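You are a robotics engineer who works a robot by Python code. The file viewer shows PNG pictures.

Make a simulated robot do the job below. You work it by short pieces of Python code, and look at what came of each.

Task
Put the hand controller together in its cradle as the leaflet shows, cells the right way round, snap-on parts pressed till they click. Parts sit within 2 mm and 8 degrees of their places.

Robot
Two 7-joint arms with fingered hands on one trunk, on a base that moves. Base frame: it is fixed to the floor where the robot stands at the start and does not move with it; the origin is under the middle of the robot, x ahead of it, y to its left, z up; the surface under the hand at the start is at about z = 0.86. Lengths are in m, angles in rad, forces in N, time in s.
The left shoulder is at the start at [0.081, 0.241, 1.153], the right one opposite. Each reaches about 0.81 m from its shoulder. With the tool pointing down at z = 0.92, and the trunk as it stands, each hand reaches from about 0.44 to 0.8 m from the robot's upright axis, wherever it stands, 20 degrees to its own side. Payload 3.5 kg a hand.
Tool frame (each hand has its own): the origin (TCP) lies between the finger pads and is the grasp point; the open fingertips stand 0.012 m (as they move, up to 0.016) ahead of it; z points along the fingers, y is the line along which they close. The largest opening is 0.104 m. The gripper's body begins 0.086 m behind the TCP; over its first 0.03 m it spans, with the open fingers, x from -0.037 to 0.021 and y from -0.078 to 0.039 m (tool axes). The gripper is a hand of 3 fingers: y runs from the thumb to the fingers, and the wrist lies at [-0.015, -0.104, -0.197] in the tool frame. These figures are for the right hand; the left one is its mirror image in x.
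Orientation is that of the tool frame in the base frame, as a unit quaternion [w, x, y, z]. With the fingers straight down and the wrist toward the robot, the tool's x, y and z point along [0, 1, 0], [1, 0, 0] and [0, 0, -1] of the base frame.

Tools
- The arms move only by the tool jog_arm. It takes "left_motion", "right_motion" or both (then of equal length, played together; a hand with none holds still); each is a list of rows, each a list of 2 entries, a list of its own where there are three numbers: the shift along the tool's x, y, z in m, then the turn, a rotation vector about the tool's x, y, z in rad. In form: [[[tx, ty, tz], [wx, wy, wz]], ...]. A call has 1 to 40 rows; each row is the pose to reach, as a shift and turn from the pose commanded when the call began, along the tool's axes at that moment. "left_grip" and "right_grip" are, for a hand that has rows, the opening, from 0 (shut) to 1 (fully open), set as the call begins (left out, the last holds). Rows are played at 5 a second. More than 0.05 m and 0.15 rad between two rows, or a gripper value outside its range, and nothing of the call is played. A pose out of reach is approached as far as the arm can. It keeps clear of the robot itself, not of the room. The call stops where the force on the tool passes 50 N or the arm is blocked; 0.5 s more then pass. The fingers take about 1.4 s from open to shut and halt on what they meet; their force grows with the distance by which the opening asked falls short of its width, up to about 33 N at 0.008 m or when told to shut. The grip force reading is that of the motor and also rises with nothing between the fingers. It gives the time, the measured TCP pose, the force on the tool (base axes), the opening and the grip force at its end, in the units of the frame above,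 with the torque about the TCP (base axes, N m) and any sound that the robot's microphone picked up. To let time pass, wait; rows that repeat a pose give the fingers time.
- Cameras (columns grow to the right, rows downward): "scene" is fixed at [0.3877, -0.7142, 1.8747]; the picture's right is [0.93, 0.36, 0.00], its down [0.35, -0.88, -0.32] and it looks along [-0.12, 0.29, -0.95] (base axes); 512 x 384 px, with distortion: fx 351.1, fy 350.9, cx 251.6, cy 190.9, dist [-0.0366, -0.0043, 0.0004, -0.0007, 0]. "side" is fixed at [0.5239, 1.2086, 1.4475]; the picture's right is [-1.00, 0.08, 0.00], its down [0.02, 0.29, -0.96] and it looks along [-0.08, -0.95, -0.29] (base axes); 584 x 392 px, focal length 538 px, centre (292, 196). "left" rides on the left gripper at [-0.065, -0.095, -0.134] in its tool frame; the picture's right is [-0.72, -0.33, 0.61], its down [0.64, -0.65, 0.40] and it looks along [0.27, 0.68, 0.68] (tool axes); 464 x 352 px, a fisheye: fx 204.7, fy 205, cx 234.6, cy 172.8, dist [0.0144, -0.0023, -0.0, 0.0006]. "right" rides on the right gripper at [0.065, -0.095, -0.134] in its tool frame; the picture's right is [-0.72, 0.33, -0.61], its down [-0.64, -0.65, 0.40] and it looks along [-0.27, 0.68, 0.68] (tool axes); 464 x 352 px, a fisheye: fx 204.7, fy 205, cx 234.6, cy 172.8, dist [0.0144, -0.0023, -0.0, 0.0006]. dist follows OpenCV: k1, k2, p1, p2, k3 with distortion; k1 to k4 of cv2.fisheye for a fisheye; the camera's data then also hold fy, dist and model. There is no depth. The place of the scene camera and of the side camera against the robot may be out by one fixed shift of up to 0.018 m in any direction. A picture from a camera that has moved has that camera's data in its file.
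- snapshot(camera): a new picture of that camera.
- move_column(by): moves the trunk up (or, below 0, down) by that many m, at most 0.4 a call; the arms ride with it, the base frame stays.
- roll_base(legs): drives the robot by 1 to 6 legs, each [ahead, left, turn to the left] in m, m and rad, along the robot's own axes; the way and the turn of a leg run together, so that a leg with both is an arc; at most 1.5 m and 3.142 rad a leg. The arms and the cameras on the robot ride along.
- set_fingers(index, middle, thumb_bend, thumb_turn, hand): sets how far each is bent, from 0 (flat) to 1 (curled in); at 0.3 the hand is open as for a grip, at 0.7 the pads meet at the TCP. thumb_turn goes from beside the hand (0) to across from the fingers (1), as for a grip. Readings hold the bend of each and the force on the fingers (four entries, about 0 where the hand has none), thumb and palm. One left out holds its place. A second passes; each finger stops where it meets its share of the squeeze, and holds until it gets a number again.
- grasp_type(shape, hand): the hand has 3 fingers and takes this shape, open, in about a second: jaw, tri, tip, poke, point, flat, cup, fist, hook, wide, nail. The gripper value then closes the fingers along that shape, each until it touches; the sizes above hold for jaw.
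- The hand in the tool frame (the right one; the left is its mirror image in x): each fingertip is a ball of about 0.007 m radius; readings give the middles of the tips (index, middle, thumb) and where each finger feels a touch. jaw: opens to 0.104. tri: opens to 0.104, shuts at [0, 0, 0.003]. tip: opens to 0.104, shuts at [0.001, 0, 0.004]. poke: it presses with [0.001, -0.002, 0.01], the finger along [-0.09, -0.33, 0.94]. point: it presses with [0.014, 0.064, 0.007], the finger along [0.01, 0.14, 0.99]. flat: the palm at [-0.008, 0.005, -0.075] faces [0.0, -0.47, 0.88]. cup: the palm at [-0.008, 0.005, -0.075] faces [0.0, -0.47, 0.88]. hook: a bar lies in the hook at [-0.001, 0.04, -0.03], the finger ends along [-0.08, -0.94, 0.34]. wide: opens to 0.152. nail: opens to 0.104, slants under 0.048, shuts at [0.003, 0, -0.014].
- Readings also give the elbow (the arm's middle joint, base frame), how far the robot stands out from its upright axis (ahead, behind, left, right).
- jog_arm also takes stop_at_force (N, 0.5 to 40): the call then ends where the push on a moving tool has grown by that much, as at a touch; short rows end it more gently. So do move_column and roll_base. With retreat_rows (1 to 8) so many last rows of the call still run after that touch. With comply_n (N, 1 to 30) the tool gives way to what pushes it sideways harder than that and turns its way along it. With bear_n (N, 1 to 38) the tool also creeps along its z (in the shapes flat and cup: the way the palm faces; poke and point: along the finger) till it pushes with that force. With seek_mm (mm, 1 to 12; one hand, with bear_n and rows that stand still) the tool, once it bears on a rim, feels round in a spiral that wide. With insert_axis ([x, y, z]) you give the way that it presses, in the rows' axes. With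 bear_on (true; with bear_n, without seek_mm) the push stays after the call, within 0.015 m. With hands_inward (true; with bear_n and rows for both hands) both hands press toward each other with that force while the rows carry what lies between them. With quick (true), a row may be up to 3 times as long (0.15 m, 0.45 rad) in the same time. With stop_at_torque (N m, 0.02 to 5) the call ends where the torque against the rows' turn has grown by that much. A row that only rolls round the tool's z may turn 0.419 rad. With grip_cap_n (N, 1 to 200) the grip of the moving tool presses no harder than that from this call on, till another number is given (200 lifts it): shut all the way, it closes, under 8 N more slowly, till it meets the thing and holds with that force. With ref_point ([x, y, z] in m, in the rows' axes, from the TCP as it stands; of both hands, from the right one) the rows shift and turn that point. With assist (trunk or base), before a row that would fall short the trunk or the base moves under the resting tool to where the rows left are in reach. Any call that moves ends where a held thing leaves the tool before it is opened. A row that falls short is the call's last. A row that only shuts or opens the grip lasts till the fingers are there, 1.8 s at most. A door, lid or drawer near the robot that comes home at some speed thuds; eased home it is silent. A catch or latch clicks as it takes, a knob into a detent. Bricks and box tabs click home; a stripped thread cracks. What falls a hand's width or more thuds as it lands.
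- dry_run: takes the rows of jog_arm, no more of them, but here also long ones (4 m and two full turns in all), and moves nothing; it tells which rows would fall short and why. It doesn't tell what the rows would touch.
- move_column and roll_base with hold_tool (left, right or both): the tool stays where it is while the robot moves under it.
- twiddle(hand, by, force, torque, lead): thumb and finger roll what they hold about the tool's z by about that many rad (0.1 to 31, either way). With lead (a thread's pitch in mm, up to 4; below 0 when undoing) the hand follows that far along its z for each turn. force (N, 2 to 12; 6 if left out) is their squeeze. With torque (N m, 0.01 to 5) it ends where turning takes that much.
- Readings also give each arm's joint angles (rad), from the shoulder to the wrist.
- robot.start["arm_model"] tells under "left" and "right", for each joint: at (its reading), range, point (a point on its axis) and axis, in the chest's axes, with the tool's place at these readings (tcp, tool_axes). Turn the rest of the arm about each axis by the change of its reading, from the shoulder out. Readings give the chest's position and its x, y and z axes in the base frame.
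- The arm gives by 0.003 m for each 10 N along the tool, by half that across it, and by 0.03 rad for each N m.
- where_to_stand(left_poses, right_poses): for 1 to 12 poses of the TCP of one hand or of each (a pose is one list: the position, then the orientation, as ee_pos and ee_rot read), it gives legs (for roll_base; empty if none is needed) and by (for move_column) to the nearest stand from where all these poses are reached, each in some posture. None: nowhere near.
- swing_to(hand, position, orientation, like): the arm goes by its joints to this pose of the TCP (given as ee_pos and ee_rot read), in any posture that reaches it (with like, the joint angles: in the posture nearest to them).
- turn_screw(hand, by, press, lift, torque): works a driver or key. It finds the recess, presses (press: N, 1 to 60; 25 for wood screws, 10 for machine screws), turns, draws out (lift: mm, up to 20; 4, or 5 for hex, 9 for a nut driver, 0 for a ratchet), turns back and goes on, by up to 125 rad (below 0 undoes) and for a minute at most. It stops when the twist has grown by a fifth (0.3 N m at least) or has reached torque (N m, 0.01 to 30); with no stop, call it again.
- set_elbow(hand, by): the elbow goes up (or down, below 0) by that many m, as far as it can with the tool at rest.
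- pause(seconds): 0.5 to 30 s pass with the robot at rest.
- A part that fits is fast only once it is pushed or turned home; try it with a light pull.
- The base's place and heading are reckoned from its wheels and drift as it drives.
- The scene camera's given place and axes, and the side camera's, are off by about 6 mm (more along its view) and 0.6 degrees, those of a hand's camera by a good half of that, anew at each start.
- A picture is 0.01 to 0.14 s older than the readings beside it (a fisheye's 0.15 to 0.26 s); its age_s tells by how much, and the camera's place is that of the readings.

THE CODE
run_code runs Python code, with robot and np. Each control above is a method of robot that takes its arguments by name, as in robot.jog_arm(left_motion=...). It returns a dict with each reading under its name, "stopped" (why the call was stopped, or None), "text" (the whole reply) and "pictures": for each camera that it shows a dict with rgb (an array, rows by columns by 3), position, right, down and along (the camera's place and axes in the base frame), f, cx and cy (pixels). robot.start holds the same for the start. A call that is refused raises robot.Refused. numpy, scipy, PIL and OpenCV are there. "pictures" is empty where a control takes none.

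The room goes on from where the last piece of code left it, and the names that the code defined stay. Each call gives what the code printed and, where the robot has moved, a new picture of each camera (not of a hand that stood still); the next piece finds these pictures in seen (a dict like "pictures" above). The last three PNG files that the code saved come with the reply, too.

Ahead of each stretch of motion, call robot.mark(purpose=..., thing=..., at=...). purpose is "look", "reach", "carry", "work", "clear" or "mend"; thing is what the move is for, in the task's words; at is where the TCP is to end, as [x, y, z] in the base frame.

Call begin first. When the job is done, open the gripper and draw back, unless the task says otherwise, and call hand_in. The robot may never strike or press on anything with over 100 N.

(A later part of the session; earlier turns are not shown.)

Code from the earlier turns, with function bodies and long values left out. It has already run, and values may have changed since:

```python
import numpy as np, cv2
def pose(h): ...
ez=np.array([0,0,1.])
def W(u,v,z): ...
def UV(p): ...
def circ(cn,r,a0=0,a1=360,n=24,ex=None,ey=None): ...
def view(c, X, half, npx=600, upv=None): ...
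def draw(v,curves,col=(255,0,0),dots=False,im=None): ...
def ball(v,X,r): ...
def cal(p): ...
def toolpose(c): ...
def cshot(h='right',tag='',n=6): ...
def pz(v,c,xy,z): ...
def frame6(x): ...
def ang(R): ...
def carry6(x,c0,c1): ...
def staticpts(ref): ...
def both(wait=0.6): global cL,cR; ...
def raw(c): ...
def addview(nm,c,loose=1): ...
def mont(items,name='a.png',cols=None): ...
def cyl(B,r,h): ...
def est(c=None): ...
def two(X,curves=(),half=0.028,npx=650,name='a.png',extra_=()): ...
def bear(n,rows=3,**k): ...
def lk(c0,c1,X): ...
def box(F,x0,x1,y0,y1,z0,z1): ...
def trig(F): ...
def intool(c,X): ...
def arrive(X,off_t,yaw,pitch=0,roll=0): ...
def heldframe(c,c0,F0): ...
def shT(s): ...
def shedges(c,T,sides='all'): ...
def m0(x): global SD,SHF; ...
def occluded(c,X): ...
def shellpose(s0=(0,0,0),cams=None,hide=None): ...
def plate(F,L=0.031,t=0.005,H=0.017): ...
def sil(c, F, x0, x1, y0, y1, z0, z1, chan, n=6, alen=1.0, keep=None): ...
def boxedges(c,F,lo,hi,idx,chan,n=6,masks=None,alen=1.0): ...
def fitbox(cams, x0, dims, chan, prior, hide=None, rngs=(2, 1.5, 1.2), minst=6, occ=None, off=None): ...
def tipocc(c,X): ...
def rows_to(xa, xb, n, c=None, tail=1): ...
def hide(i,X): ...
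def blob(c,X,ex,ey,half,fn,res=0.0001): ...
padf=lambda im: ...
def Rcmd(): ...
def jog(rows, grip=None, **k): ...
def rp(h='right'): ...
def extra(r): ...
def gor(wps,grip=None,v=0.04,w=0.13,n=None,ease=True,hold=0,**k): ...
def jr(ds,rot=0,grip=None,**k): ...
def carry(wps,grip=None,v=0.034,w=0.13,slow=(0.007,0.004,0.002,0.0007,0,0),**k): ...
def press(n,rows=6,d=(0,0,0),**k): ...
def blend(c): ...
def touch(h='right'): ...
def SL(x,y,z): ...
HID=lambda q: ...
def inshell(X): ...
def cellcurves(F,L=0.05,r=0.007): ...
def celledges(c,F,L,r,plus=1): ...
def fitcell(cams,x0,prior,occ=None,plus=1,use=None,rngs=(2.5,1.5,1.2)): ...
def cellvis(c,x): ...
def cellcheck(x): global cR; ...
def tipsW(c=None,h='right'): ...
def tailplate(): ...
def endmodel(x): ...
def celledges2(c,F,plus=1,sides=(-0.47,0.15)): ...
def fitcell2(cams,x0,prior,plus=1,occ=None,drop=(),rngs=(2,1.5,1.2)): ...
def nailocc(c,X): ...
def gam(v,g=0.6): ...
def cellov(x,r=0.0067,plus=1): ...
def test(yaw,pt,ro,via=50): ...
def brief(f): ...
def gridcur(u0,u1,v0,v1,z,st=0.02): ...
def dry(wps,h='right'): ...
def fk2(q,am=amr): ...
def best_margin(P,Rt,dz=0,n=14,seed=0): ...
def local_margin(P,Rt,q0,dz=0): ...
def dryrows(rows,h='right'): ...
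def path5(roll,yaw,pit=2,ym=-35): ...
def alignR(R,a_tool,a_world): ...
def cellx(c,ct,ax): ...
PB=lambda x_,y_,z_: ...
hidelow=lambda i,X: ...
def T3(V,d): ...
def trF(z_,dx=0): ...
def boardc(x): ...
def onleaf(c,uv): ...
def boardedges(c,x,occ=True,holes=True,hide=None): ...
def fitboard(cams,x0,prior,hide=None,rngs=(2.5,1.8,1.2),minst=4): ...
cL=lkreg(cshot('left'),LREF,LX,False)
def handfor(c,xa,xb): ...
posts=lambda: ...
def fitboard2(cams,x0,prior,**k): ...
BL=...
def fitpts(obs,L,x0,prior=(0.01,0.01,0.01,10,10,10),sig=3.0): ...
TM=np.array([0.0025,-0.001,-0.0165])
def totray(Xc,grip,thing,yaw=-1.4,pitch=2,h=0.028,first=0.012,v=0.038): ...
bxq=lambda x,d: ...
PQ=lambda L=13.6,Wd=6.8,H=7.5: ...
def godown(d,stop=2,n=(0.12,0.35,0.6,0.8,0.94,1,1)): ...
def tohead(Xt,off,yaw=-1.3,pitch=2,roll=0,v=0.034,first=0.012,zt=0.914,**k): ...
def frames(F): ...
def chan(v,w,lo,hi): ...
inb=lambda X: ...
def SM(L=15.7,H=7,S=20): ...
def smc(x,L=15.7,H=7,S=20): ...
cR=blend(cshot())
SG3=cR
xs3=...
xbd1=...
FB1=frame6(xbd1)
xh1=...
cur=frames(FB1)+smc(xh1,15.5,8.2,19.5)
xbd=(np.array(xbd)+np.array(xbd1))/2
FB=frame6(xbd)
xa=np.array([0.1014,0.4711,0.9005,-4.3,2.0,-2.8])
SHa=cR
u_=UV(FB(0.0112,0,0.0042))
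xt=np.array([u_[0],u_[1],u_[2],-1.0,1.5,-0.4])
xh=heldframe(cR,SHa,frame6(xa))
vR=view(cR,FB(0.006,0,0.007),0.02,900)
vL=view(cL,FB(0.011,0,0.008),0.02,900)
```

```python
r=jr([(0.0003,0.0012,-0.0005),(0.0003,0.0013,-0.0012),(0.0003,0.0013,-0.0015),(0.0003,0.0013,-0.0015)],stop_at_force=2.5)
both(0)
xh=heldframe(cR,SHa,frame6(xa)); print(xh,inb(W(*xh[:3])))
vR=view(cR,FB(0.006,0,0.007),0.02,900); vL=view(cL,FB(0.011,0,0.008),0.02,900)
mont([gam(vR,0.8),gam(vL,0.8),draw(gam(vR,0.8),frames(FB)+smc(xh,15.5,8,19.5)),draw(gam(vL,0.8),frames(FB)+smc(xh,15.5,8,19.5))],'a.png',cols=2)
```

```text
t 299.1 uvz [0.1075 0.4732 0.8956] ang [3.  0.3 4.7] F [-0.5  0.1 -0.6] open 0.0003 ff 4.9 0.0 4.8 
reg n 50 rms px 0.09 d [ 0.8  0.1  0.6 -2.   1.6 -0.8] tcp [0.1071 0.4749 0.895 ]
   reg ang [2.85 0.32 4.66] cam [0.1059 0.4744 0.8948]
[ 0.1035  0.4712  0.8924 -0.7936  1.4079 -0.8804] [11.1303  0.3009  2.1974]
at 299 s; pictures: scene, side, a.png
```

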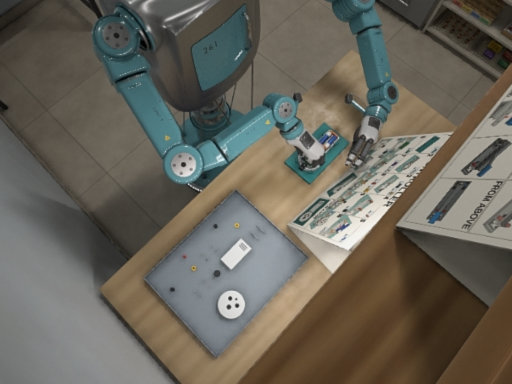

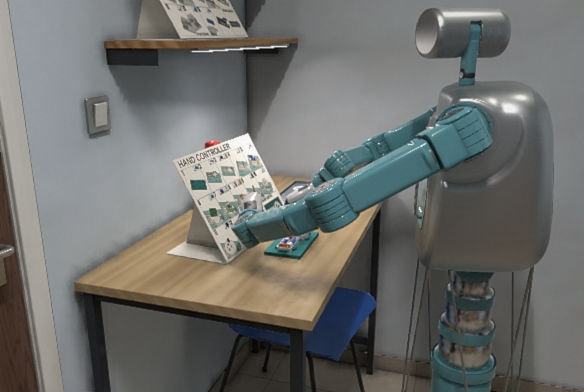

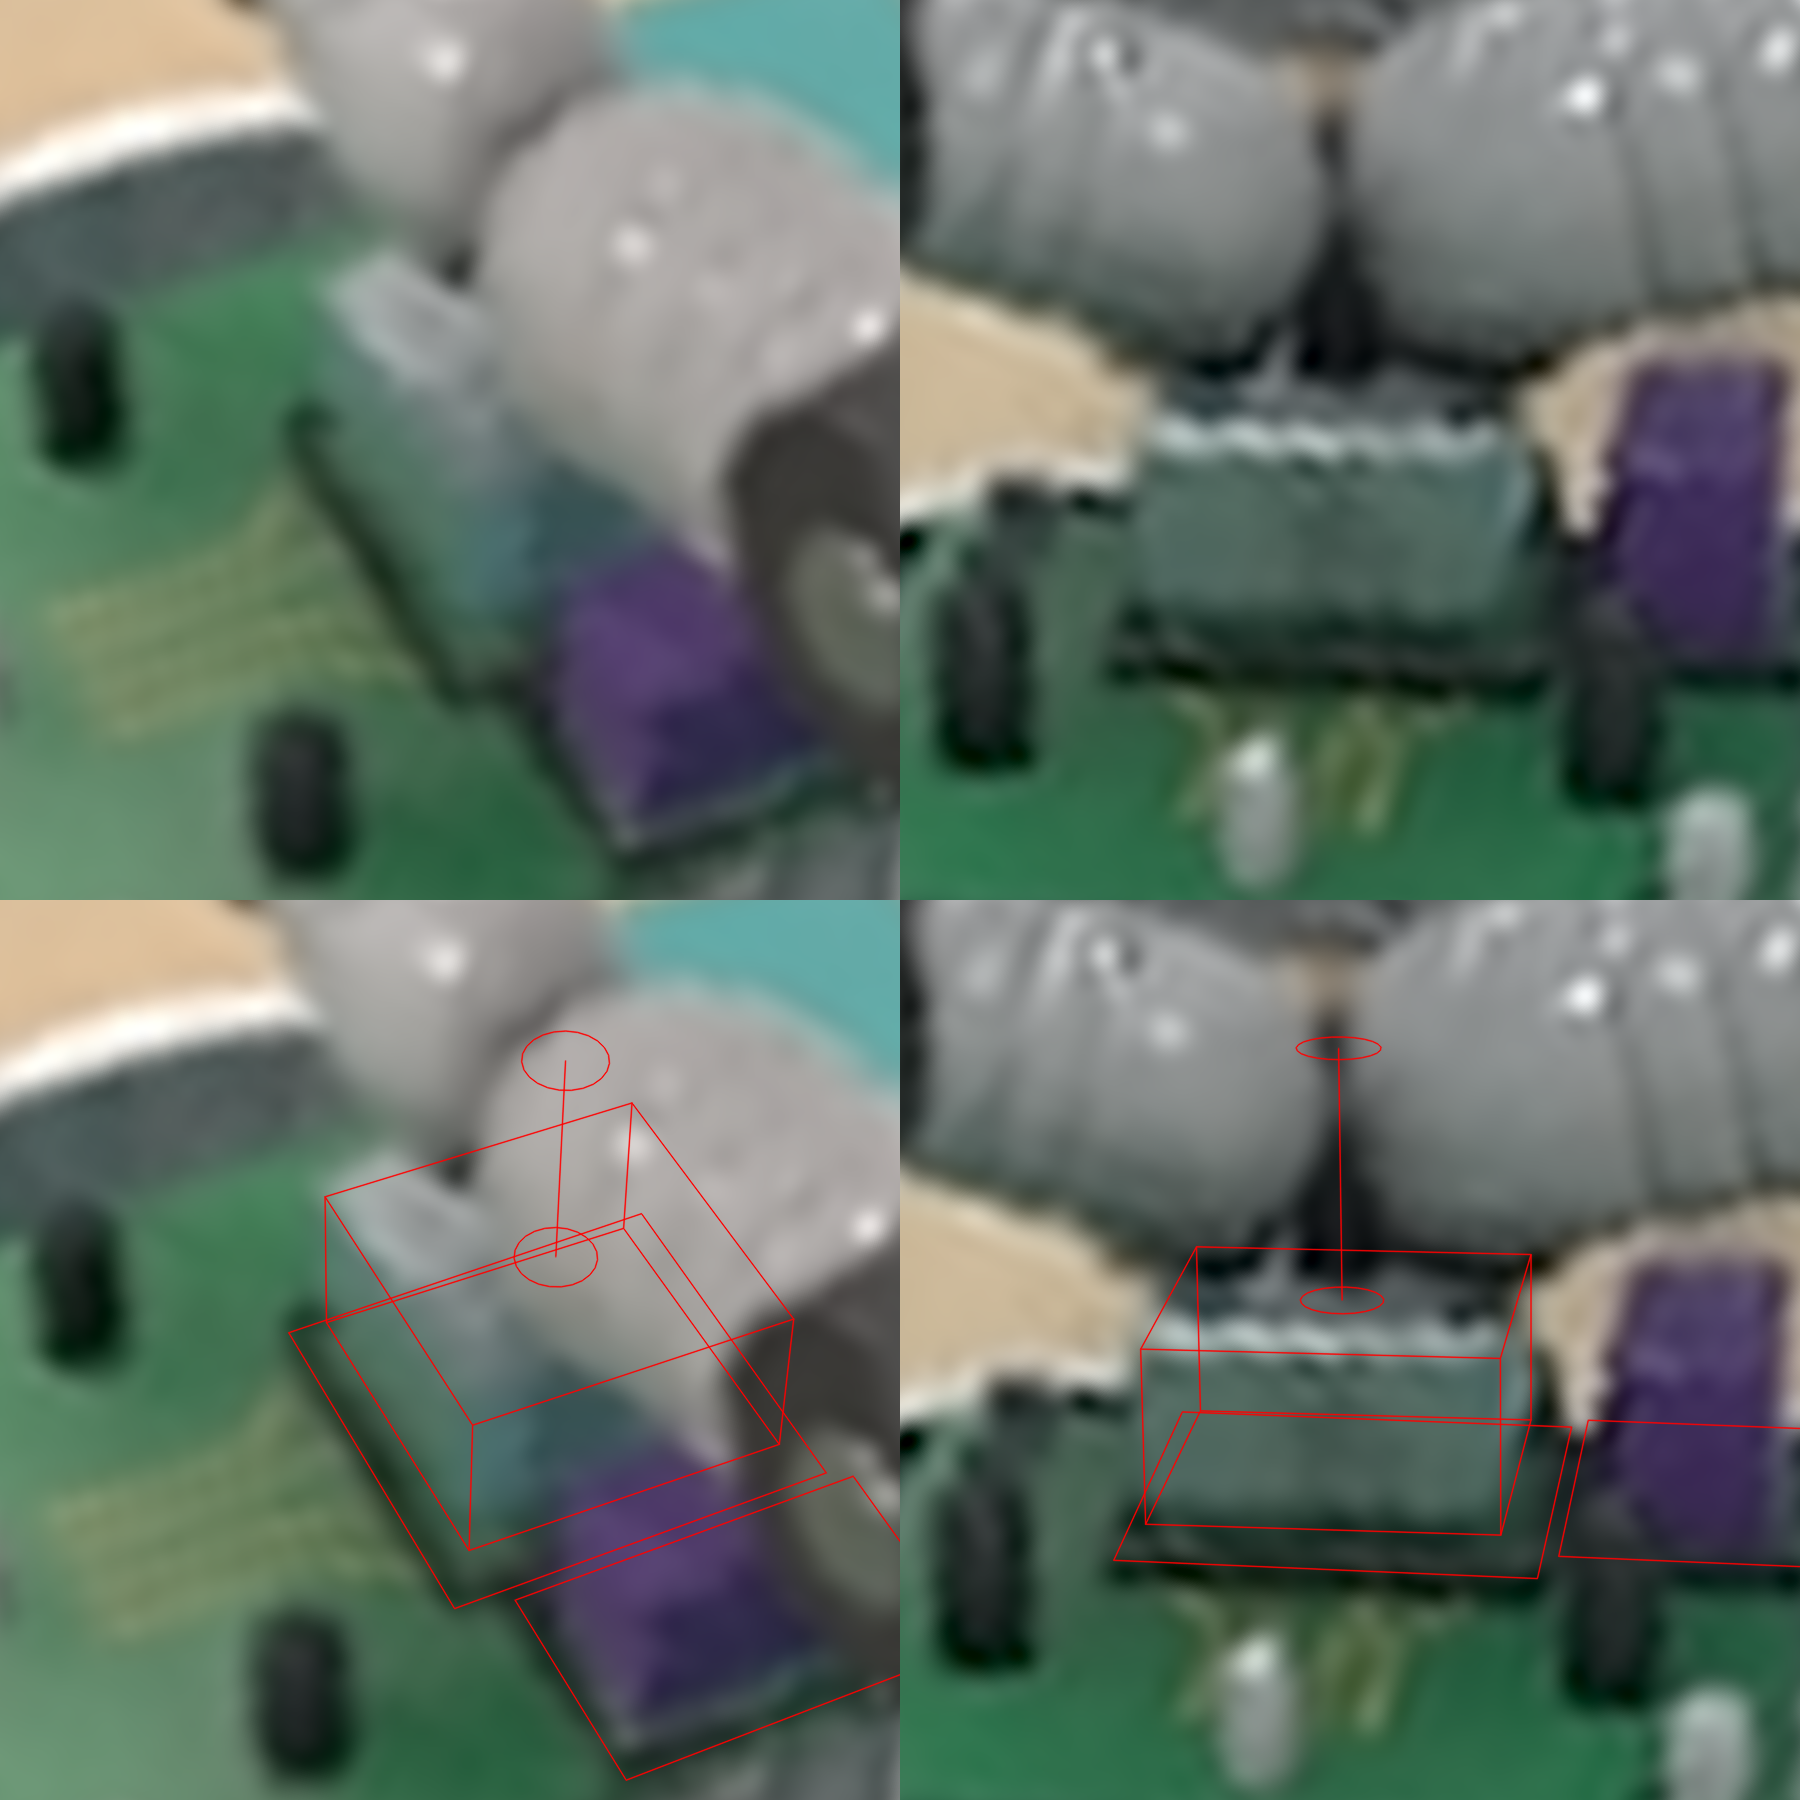

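```python
robot.mark(purpose='work',thing='stick module',at=[float(a) for a in pose('right')[0]-ez*0.002])
r=press(7,rows=8)
touch(); both(0)
xh=heldframe(cR,SHa,frame6(xa)); print(xh,inb(W(*xh[:3])))
u_=UV(FB(0.0112,0,0)); xt0=np.array([u_[0],u_[1],u_[2],xbd[3],0,0])
vR=view(cR,FB(0.006,0,0.007),0.02,900); vL=view(cL,FB(0.011,0,0.008),0.02,900)
mont([gam(vR,0.8),gam(vL,0.8),draw(gam(vR,0.8),frames(FB)+smc(xt0,15.5,8,19.5)),draw(gam(vL,0.8),frames(FB)+smc(xt0,15.5,8,19.5))],'a.png',cols=2)
```

```text
t 300.9 uvz [0.1067 0.4738 0.8915] ang [3.  0.2 4.8] F [ 0.3 -1.6  6.5] open 0.0003 ff 6.0 0.0 12.3 
   | heard: snap
   touch [[0.0047, 0.0003, -0.0133], None, [0.0029, -0.0069, -0.0122]] tips [0.0036, 0.0047, -0.0138] [0.0016, -0.0109, -0.0164] 
reg n 49 rms px 0.06 d [-0.7 -0.7  1.1  0.   0.8 -1.5] tcp [0.107  0.4746 0.8913]
   reg ang [2.91 0.18 4.75] cam [0.1075 0.4735 0.892 ]
[ 0.1033  0.4708  0.8888 -0.7295  1.546  -0.7938] [10.938  -0.0031 -1.4556]
at 301 s; pictures: scene, right, side, a.png
```

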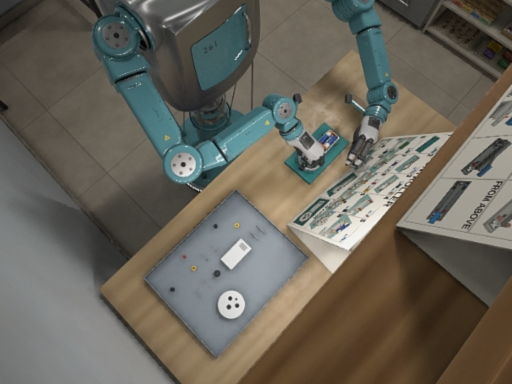

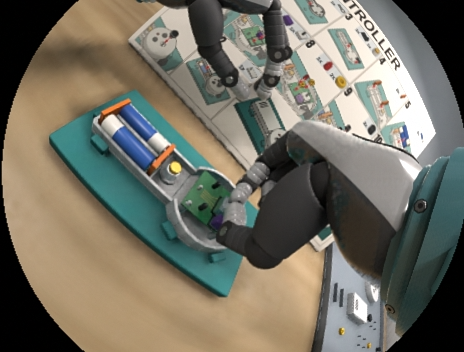

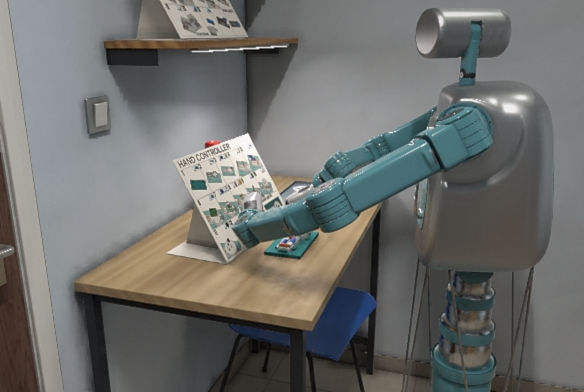

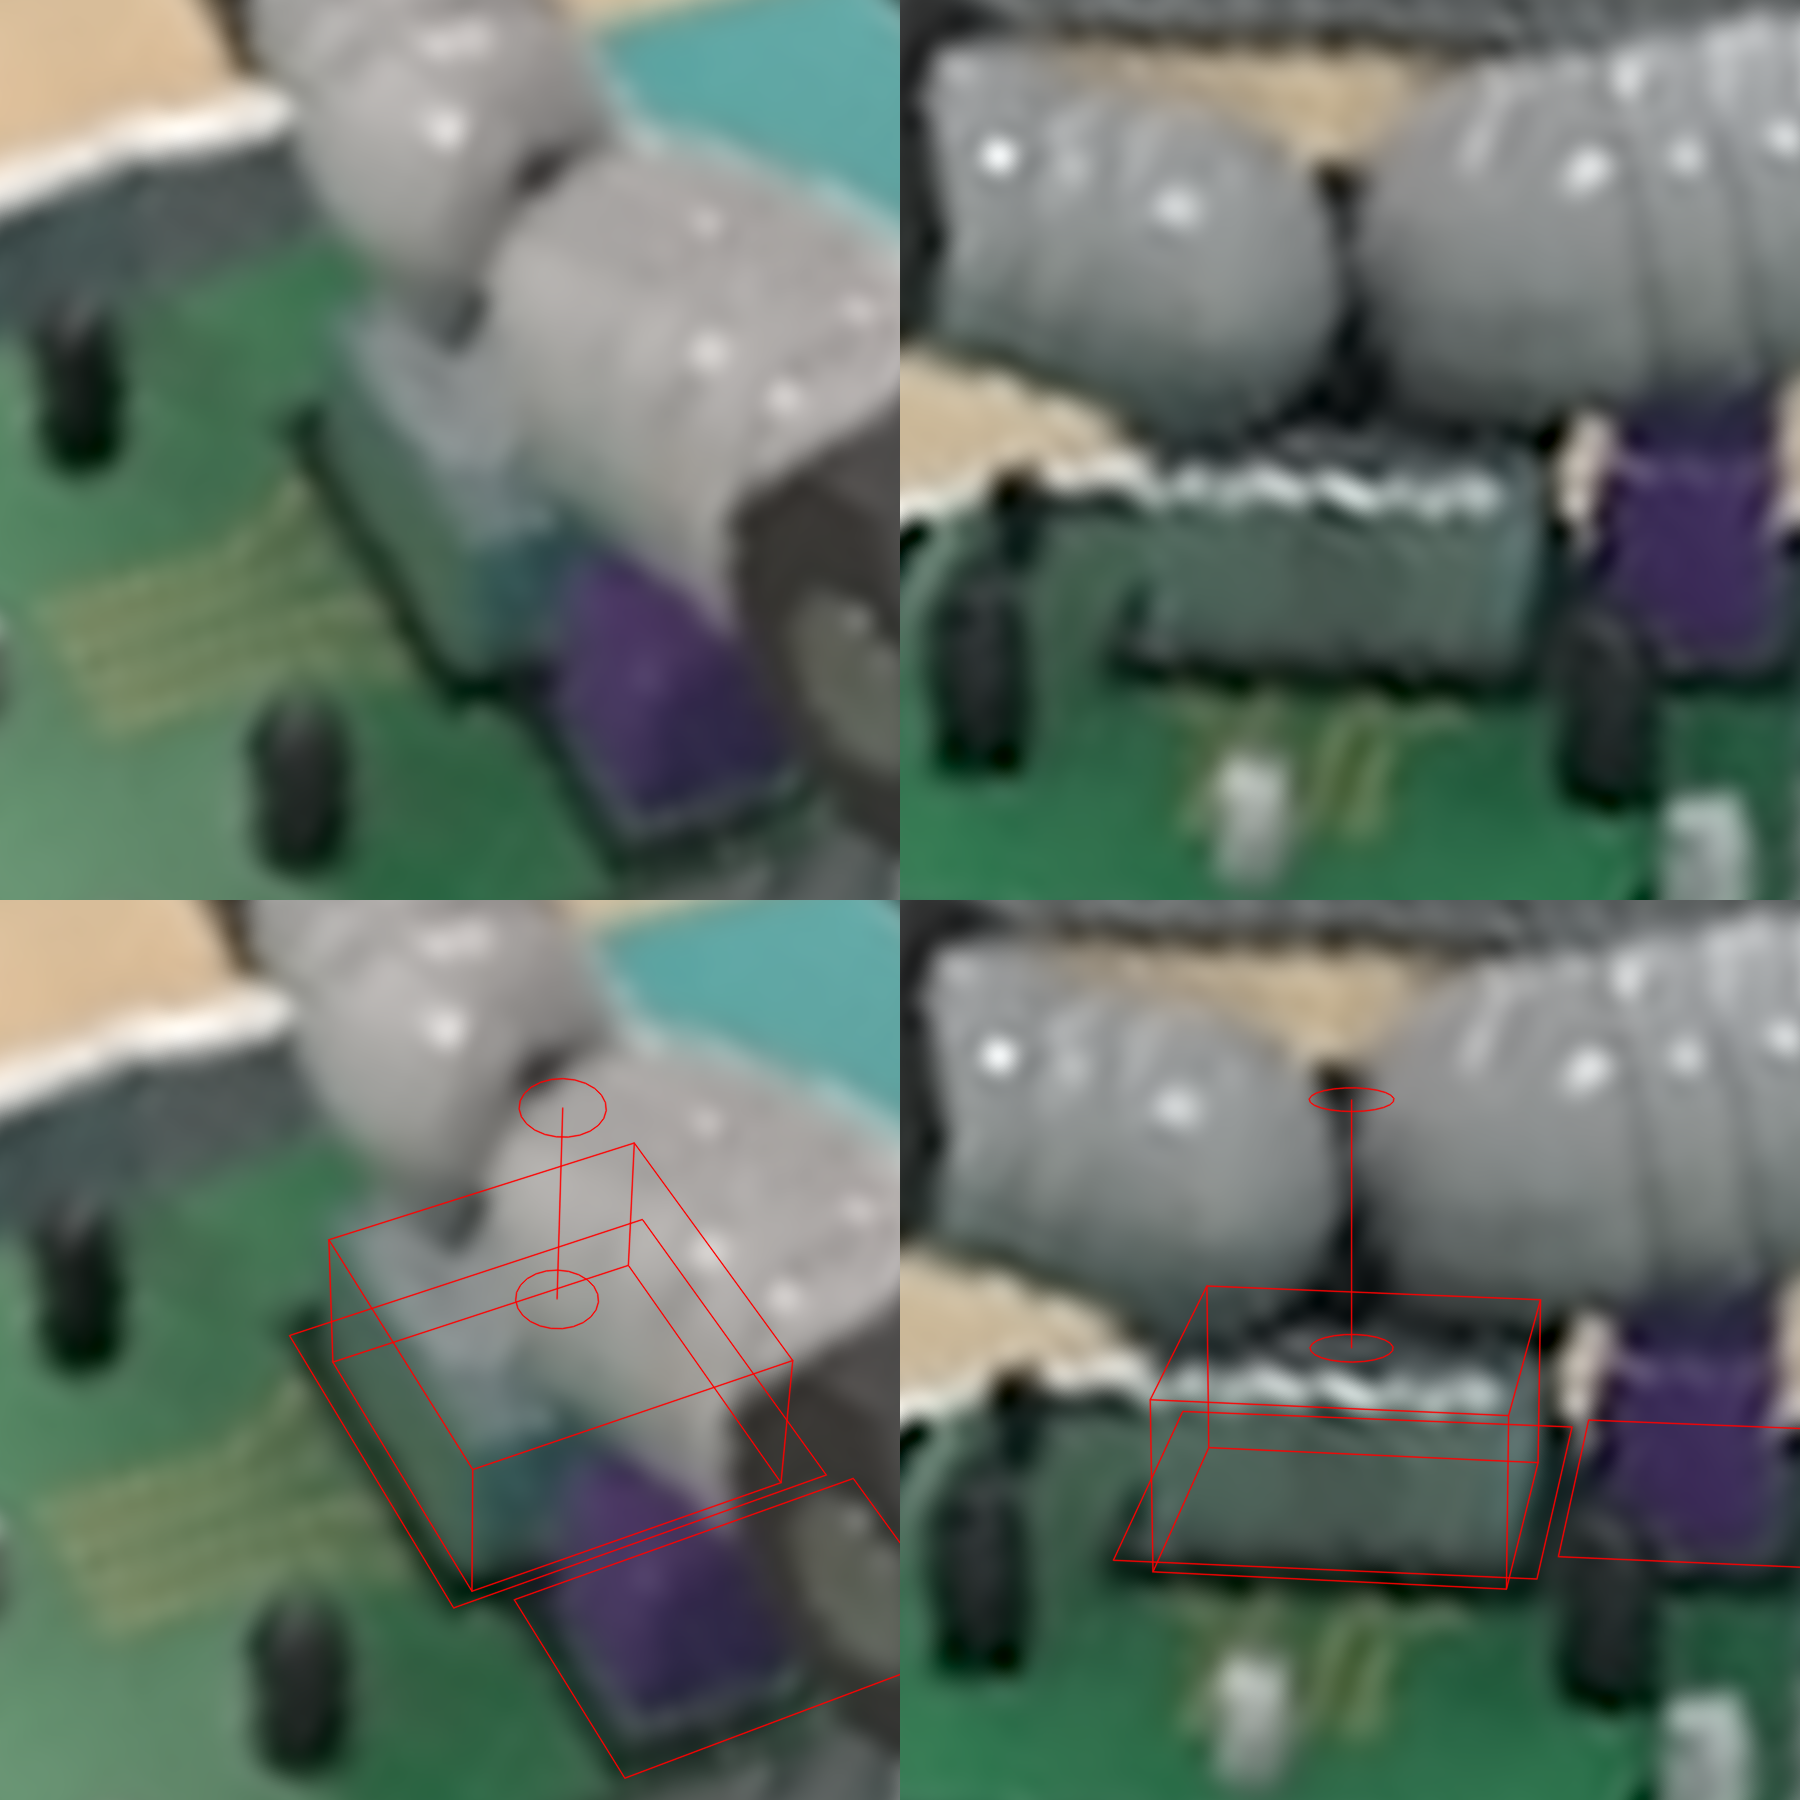

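```python
robot.mark(purpose='clear',thing='stick module',at=[float(a) for a in pose('right')[0]+ez*0.012])
r=jr([(0,0,0.0015),(0,0,0.003)])
r=jr([(0,0,0.0),(0,0,0.002),(0,0,0.006),(0.001,0,0.011)],grip=0.2)
XR1=W(0.3904,0.4474,0.8747)
r=totray(XR1,0.2,'yellow ring',yaw=-1.0,pitch=2,h=0.022,first=0.008)
cR=blend(cshot()); RH1=cR
tw=tipsW(cR); print([UV(t).round(4) for t in tw]); p_,R_=toolpose(cR); print(UV(p_+R_@TM))
v=view(cR,W(0.3904,0.4474,0.878),0.03,1000)
mont([gam(v,0.9)],'a.png')
```

```text
t 301.4 uvz [0.1067 0.4738 0.8917] ang [3.  0.2 4.8] F [-0.4 -0.5  3.6] open 0.0003 ff 5.2 0.0 9.2 
t 303.6 uvz [0.1071 0.4746 0.9017] ang [3.  0.3 4.7] F [-0.1  0.2  0.2] open 0.0238 ff 0.0 0.1 0.0 
t 306.8 uvz [0.3937 0.4482 0.8808] ang [-1.  -0.   2.4] F [-0.1 -0.   0.2] open 0.0226 ff 0.0 0.0 0.1 
[array([0.3922, 0.4659, 0.8972]), array([0.4026, 0.4417, 0.9291]), array([0.3908, 0.4288, 0.897 ])]
[0.3912 0.4465 0.8974]
at 307 s; pictures: scene, right, side, a.png
```

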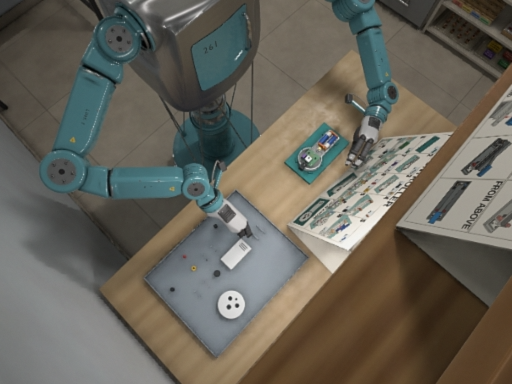

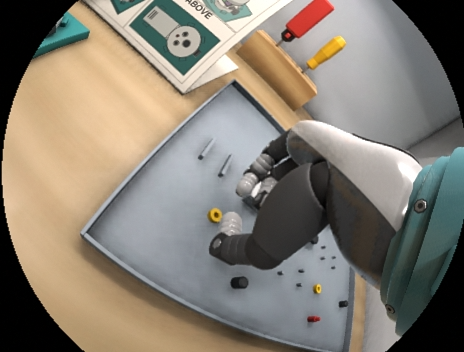

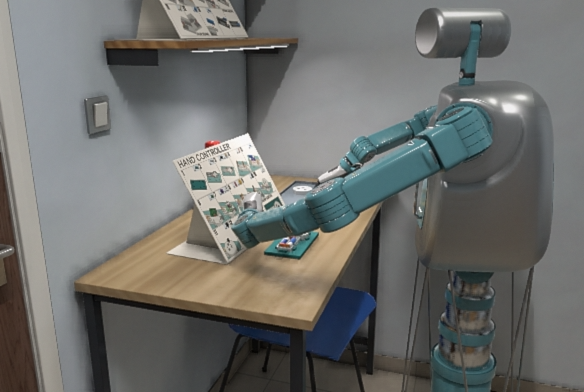

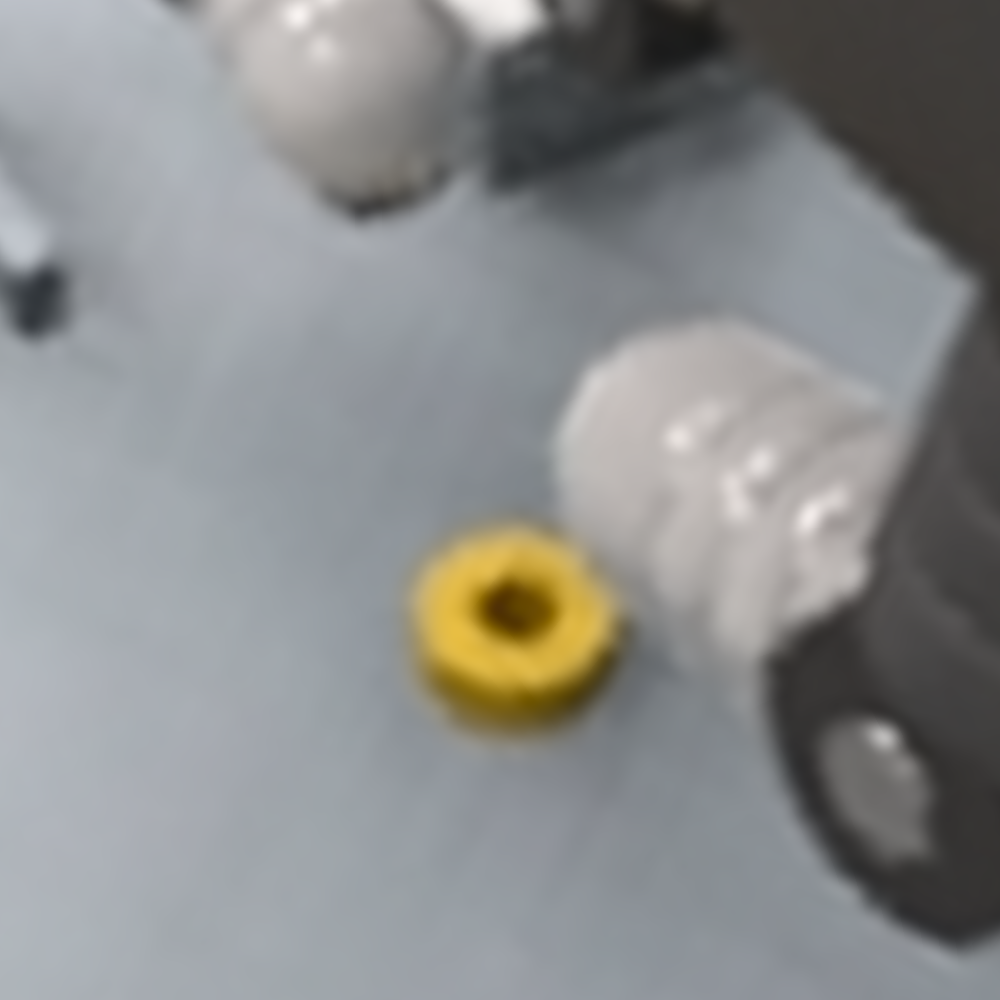

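```python
print(brief(pz)); 
Xr=pz(v,cR,(516,610),0.8677+0.0045); print(UV(Xr))
cur=[circ(Xr,0.00635),circ(Xr,0.0026),circ(Xr-ez*0.0045,0.00635)]+[ball(v,t,0.007) for t in (tw[0],tw[2])]
mont([draw(gam(v,0.9),cur)],'a.png')
```

```text
UV + NULL onz + NULL c v2p + NULL v, xy (2) z (3) (1) RET;
[-0.5575  0.1937  0.8722]
at 307 s; pictures: a.png
```

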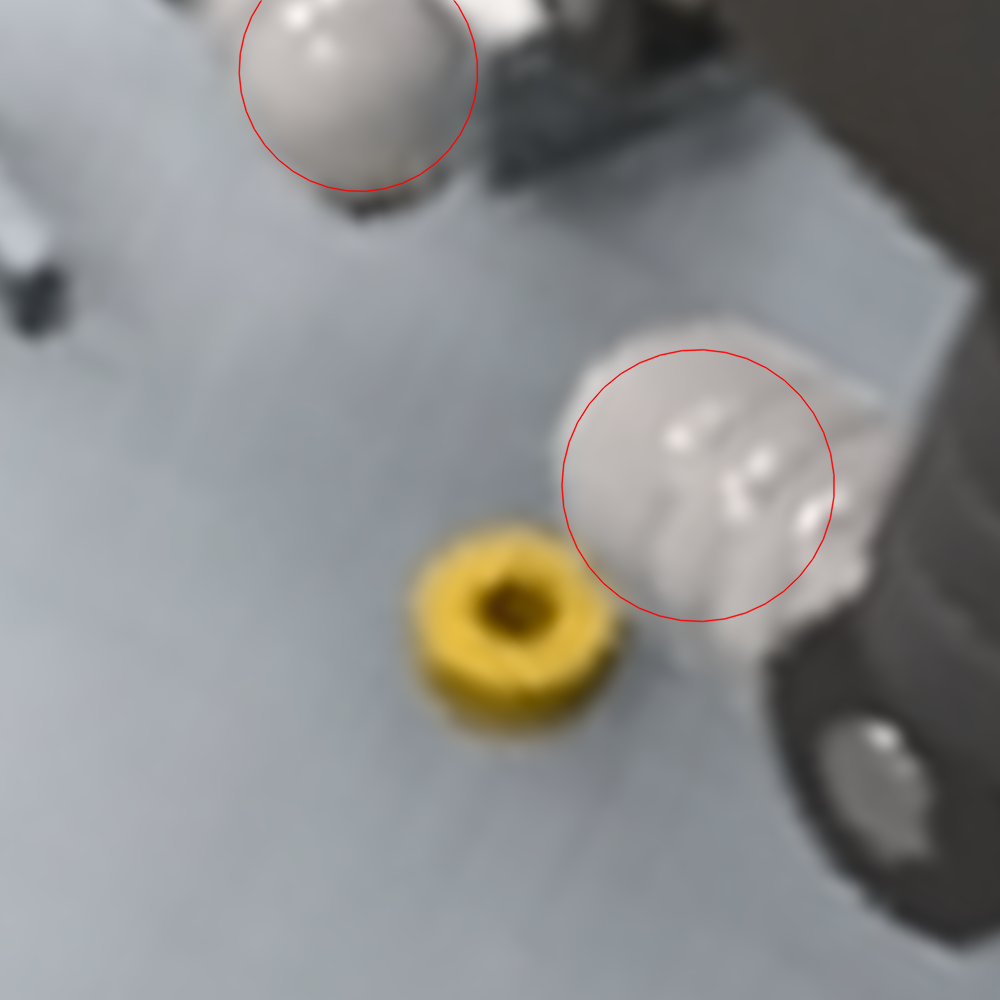

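```python
ur=pz(v,cR,(516,610),0.8677+0.0045); print(ur); Xr=W(*ur)
def ringc(Xb,R=0.0064,r=0.0026,H=0.0045): return [circ(Xb+ez*H,R),circ(Xb+ez*H,r),circ(Xb,R)]
mont([draw(gam(v,0.9),ringc(Xr-ez*0.0045))],'a.png')
```

```text
[0.3892 0.4436 0.8722]
at 307 s; pictures: a.png
```

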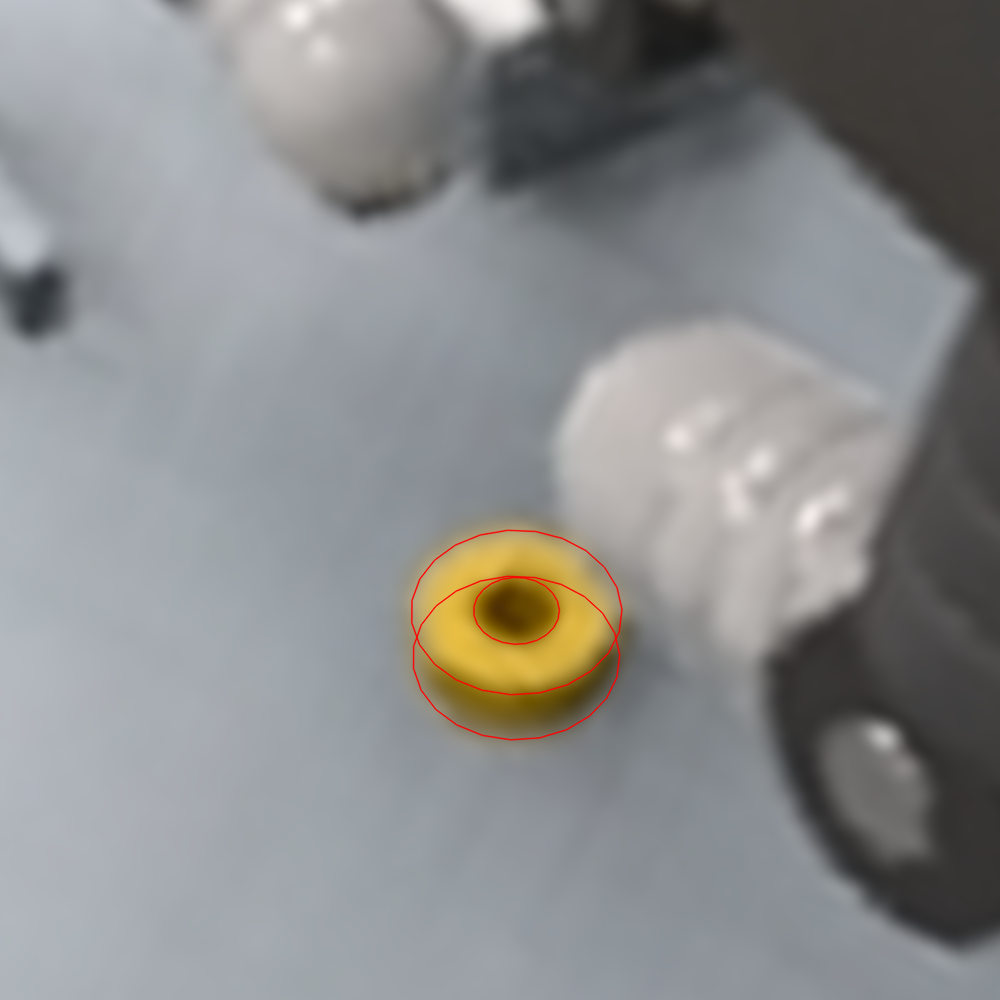

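```python
r=godown([-0.0017,-0.0029,-0.0232])
touch()
cR=blend(cshot()); RG1=cR
tw=tipsW(cR); print([UV(t).round(4) for t in tw]); p_,R_=toolpose(cR); print(UV(p_+R_@TM))
v=view(cR,W(0.3892,0.4436,0.872),0.025,1000)
mont([draw(gam(v,0.9),ringc(Xr-ez*0.0045)+[ball(v,t,0.007) for t in (tw[0],tw[2])])],'a.png')
```

```text
t 308.4 uvz [0.3917 0.4446 0.8582] ang [-1.  -0.   2.4] F [0.5 0.5 0.4] open 0.0226 ff 0.0 0.0 0.2 
   touch None tips [0.0018, 0.0184, -0.0135] [0.0026, -0.0187, -0.0149] 
[array([0.3911, 0.4632, 0.8745]), array([0.4014, 0.4389, 0.9064]), array([0.3896, 0.4261, 0.8744])]
[0.39   0.4438 0.8747]
at 308 s; pictures: scene, right, side, a.png
```

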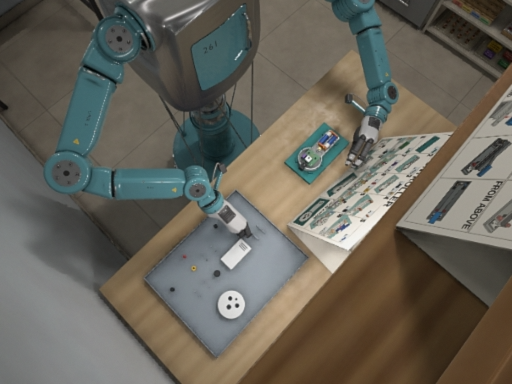

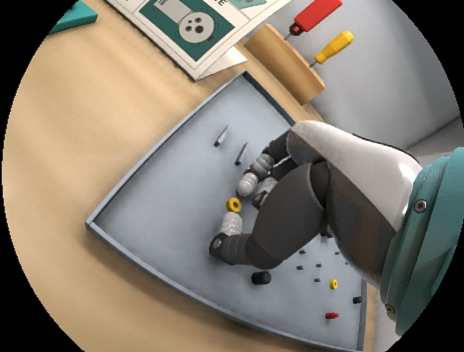

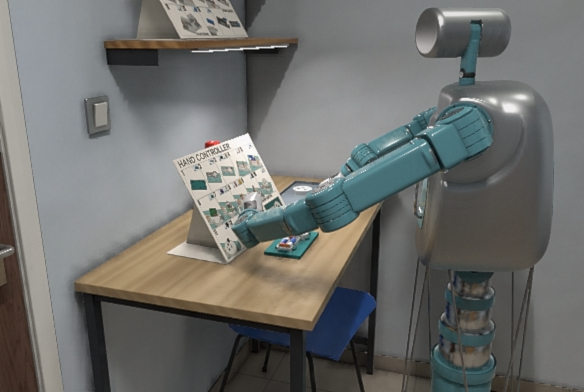

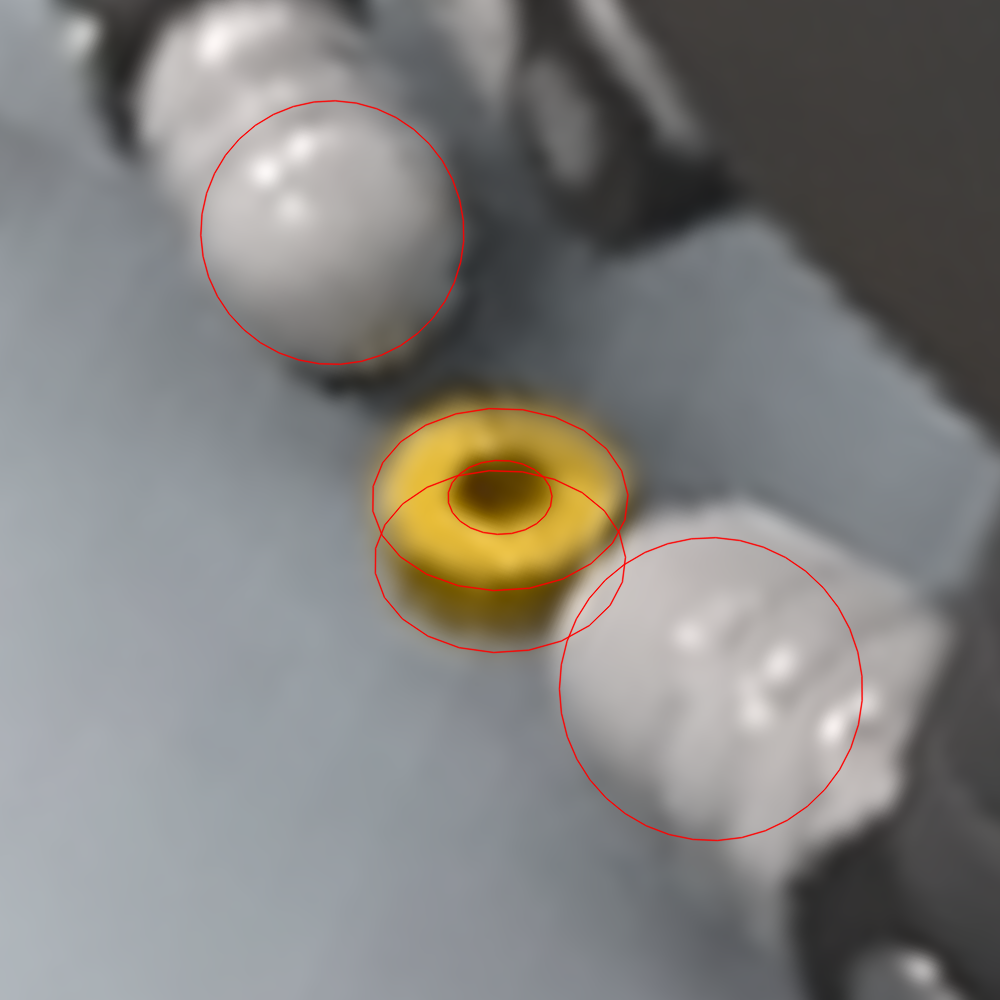

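```python
r=press(2,rows=2)
touch()
r=press(2,rows=4,grip=0.03,grip_cap_n=5)
touch()
cR=blend(cshot()); RG2=cR
tw=tipsW(cR); print([UV(t).round(4) for t in tw]); p_,R_=toolpose(cR); print(UV(p_+R_@TM))
v=view(cR,W(0.3892,0.4436,0.872),0.025,1000)
mont([draw(gam(v,0.9),ringc(Xr-ez*0.0045))],'a.png')
```

```text
t 309.4 uvz [0.3918 0.4444 0.8578] ang [-1.  -0.   2.2] F [-0.3 -0.   1.5] open 0.0212 ff 0.1 0.1 1.5 
   touch [None, None, [-0.0002, -0.0184, -0.0082]] tips [0.0026, 0.0163, -0.014] [0.0025, -0.0173, -0.0161] 
t 310.8 uvz [0.3912 0.4444 0.8579] ang [-1.   0.   2.5] F [ 0.4 -0.2  2.2] open 0.0069 ff 2.8 0.0 2.9 
   touch [[0.0021, 0.0036, -0.0105], None, [0.0015, -0.0066, -0.0119]] tips [0.0031, 0.0104, -0.0131] [0.0027, -0.0132, -0.0159] 
[array([0.3886, 0.4543, 0.8737]), array([0.3995, 0.438 , 0.9119]), array([0.3885, 0.4306, 0.8755])]
[0.389  0.4429 0.8746]
at 311 s; pictures: scene, right, side, a.png
```

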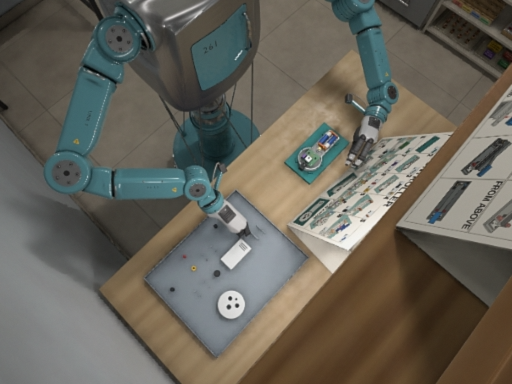

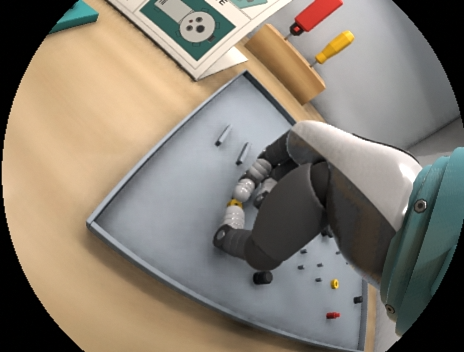

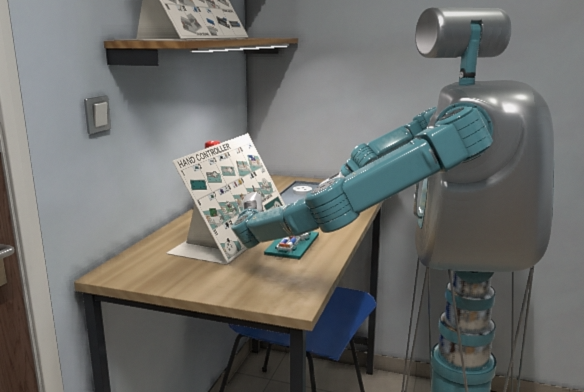

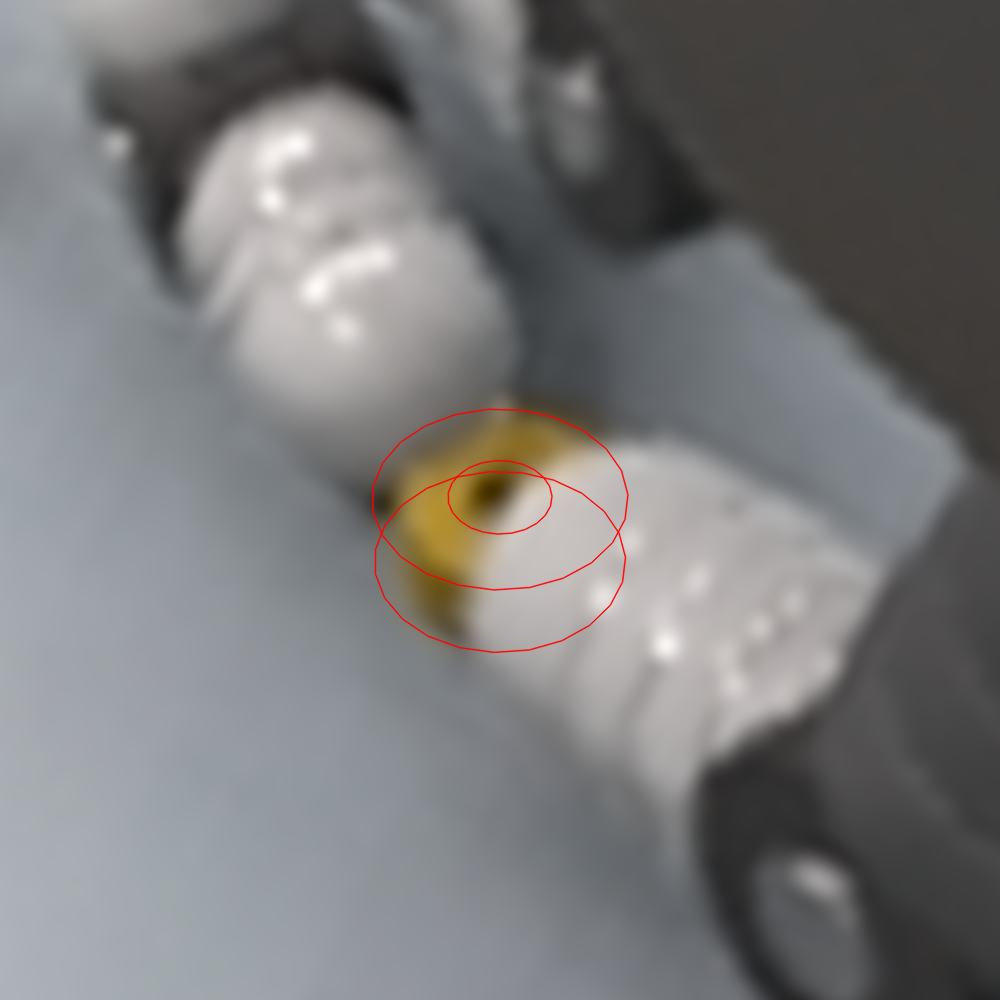

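```python
robot.mark(purpose='carry',thing='yellow ring',at=[float(a) for a in FB(-0.0069,0.0131,-0.004)])
r=jr([(0,0,0.002),(0,0,0.006),(0,0,0.012),(0,0,0.018),(0,0,0.021),(0,0,0.022),(0,0,0.022)])
touch()
cR=blend(cshot()); RG3=cR
tw=tipsW(cR); p_,R_=toolpose(cR); Xm=p_+R_@TM; print(UV(Xm))
v=view(cR,Xm-ez*0.003,0.018,1000)
offr=np.array([0.0024,-0.0008,-0.0165+0.0069])
mont([draw(gam(v,0.9),ringc(p_+R_@offr))],'a.png')
```

```text
t 312.3 uvz [0.3905 0.4458 0.8787] ang [-1.   0.   2.5] F [ 0.7 -0.1  0.4] open 0.006 ff 2.6 0.0 2.5 
   touch [[0.0007, 0.0035, -0.0086], None, [0.0022, -0.0082, -0.01]] tips [0.0032, 0.0091, -0.013] [0.0033, -0.013, -0.0151] 
[0.388  0.4442 0.8953]
at 312 s; pictures: scene, right, side, a.png
```

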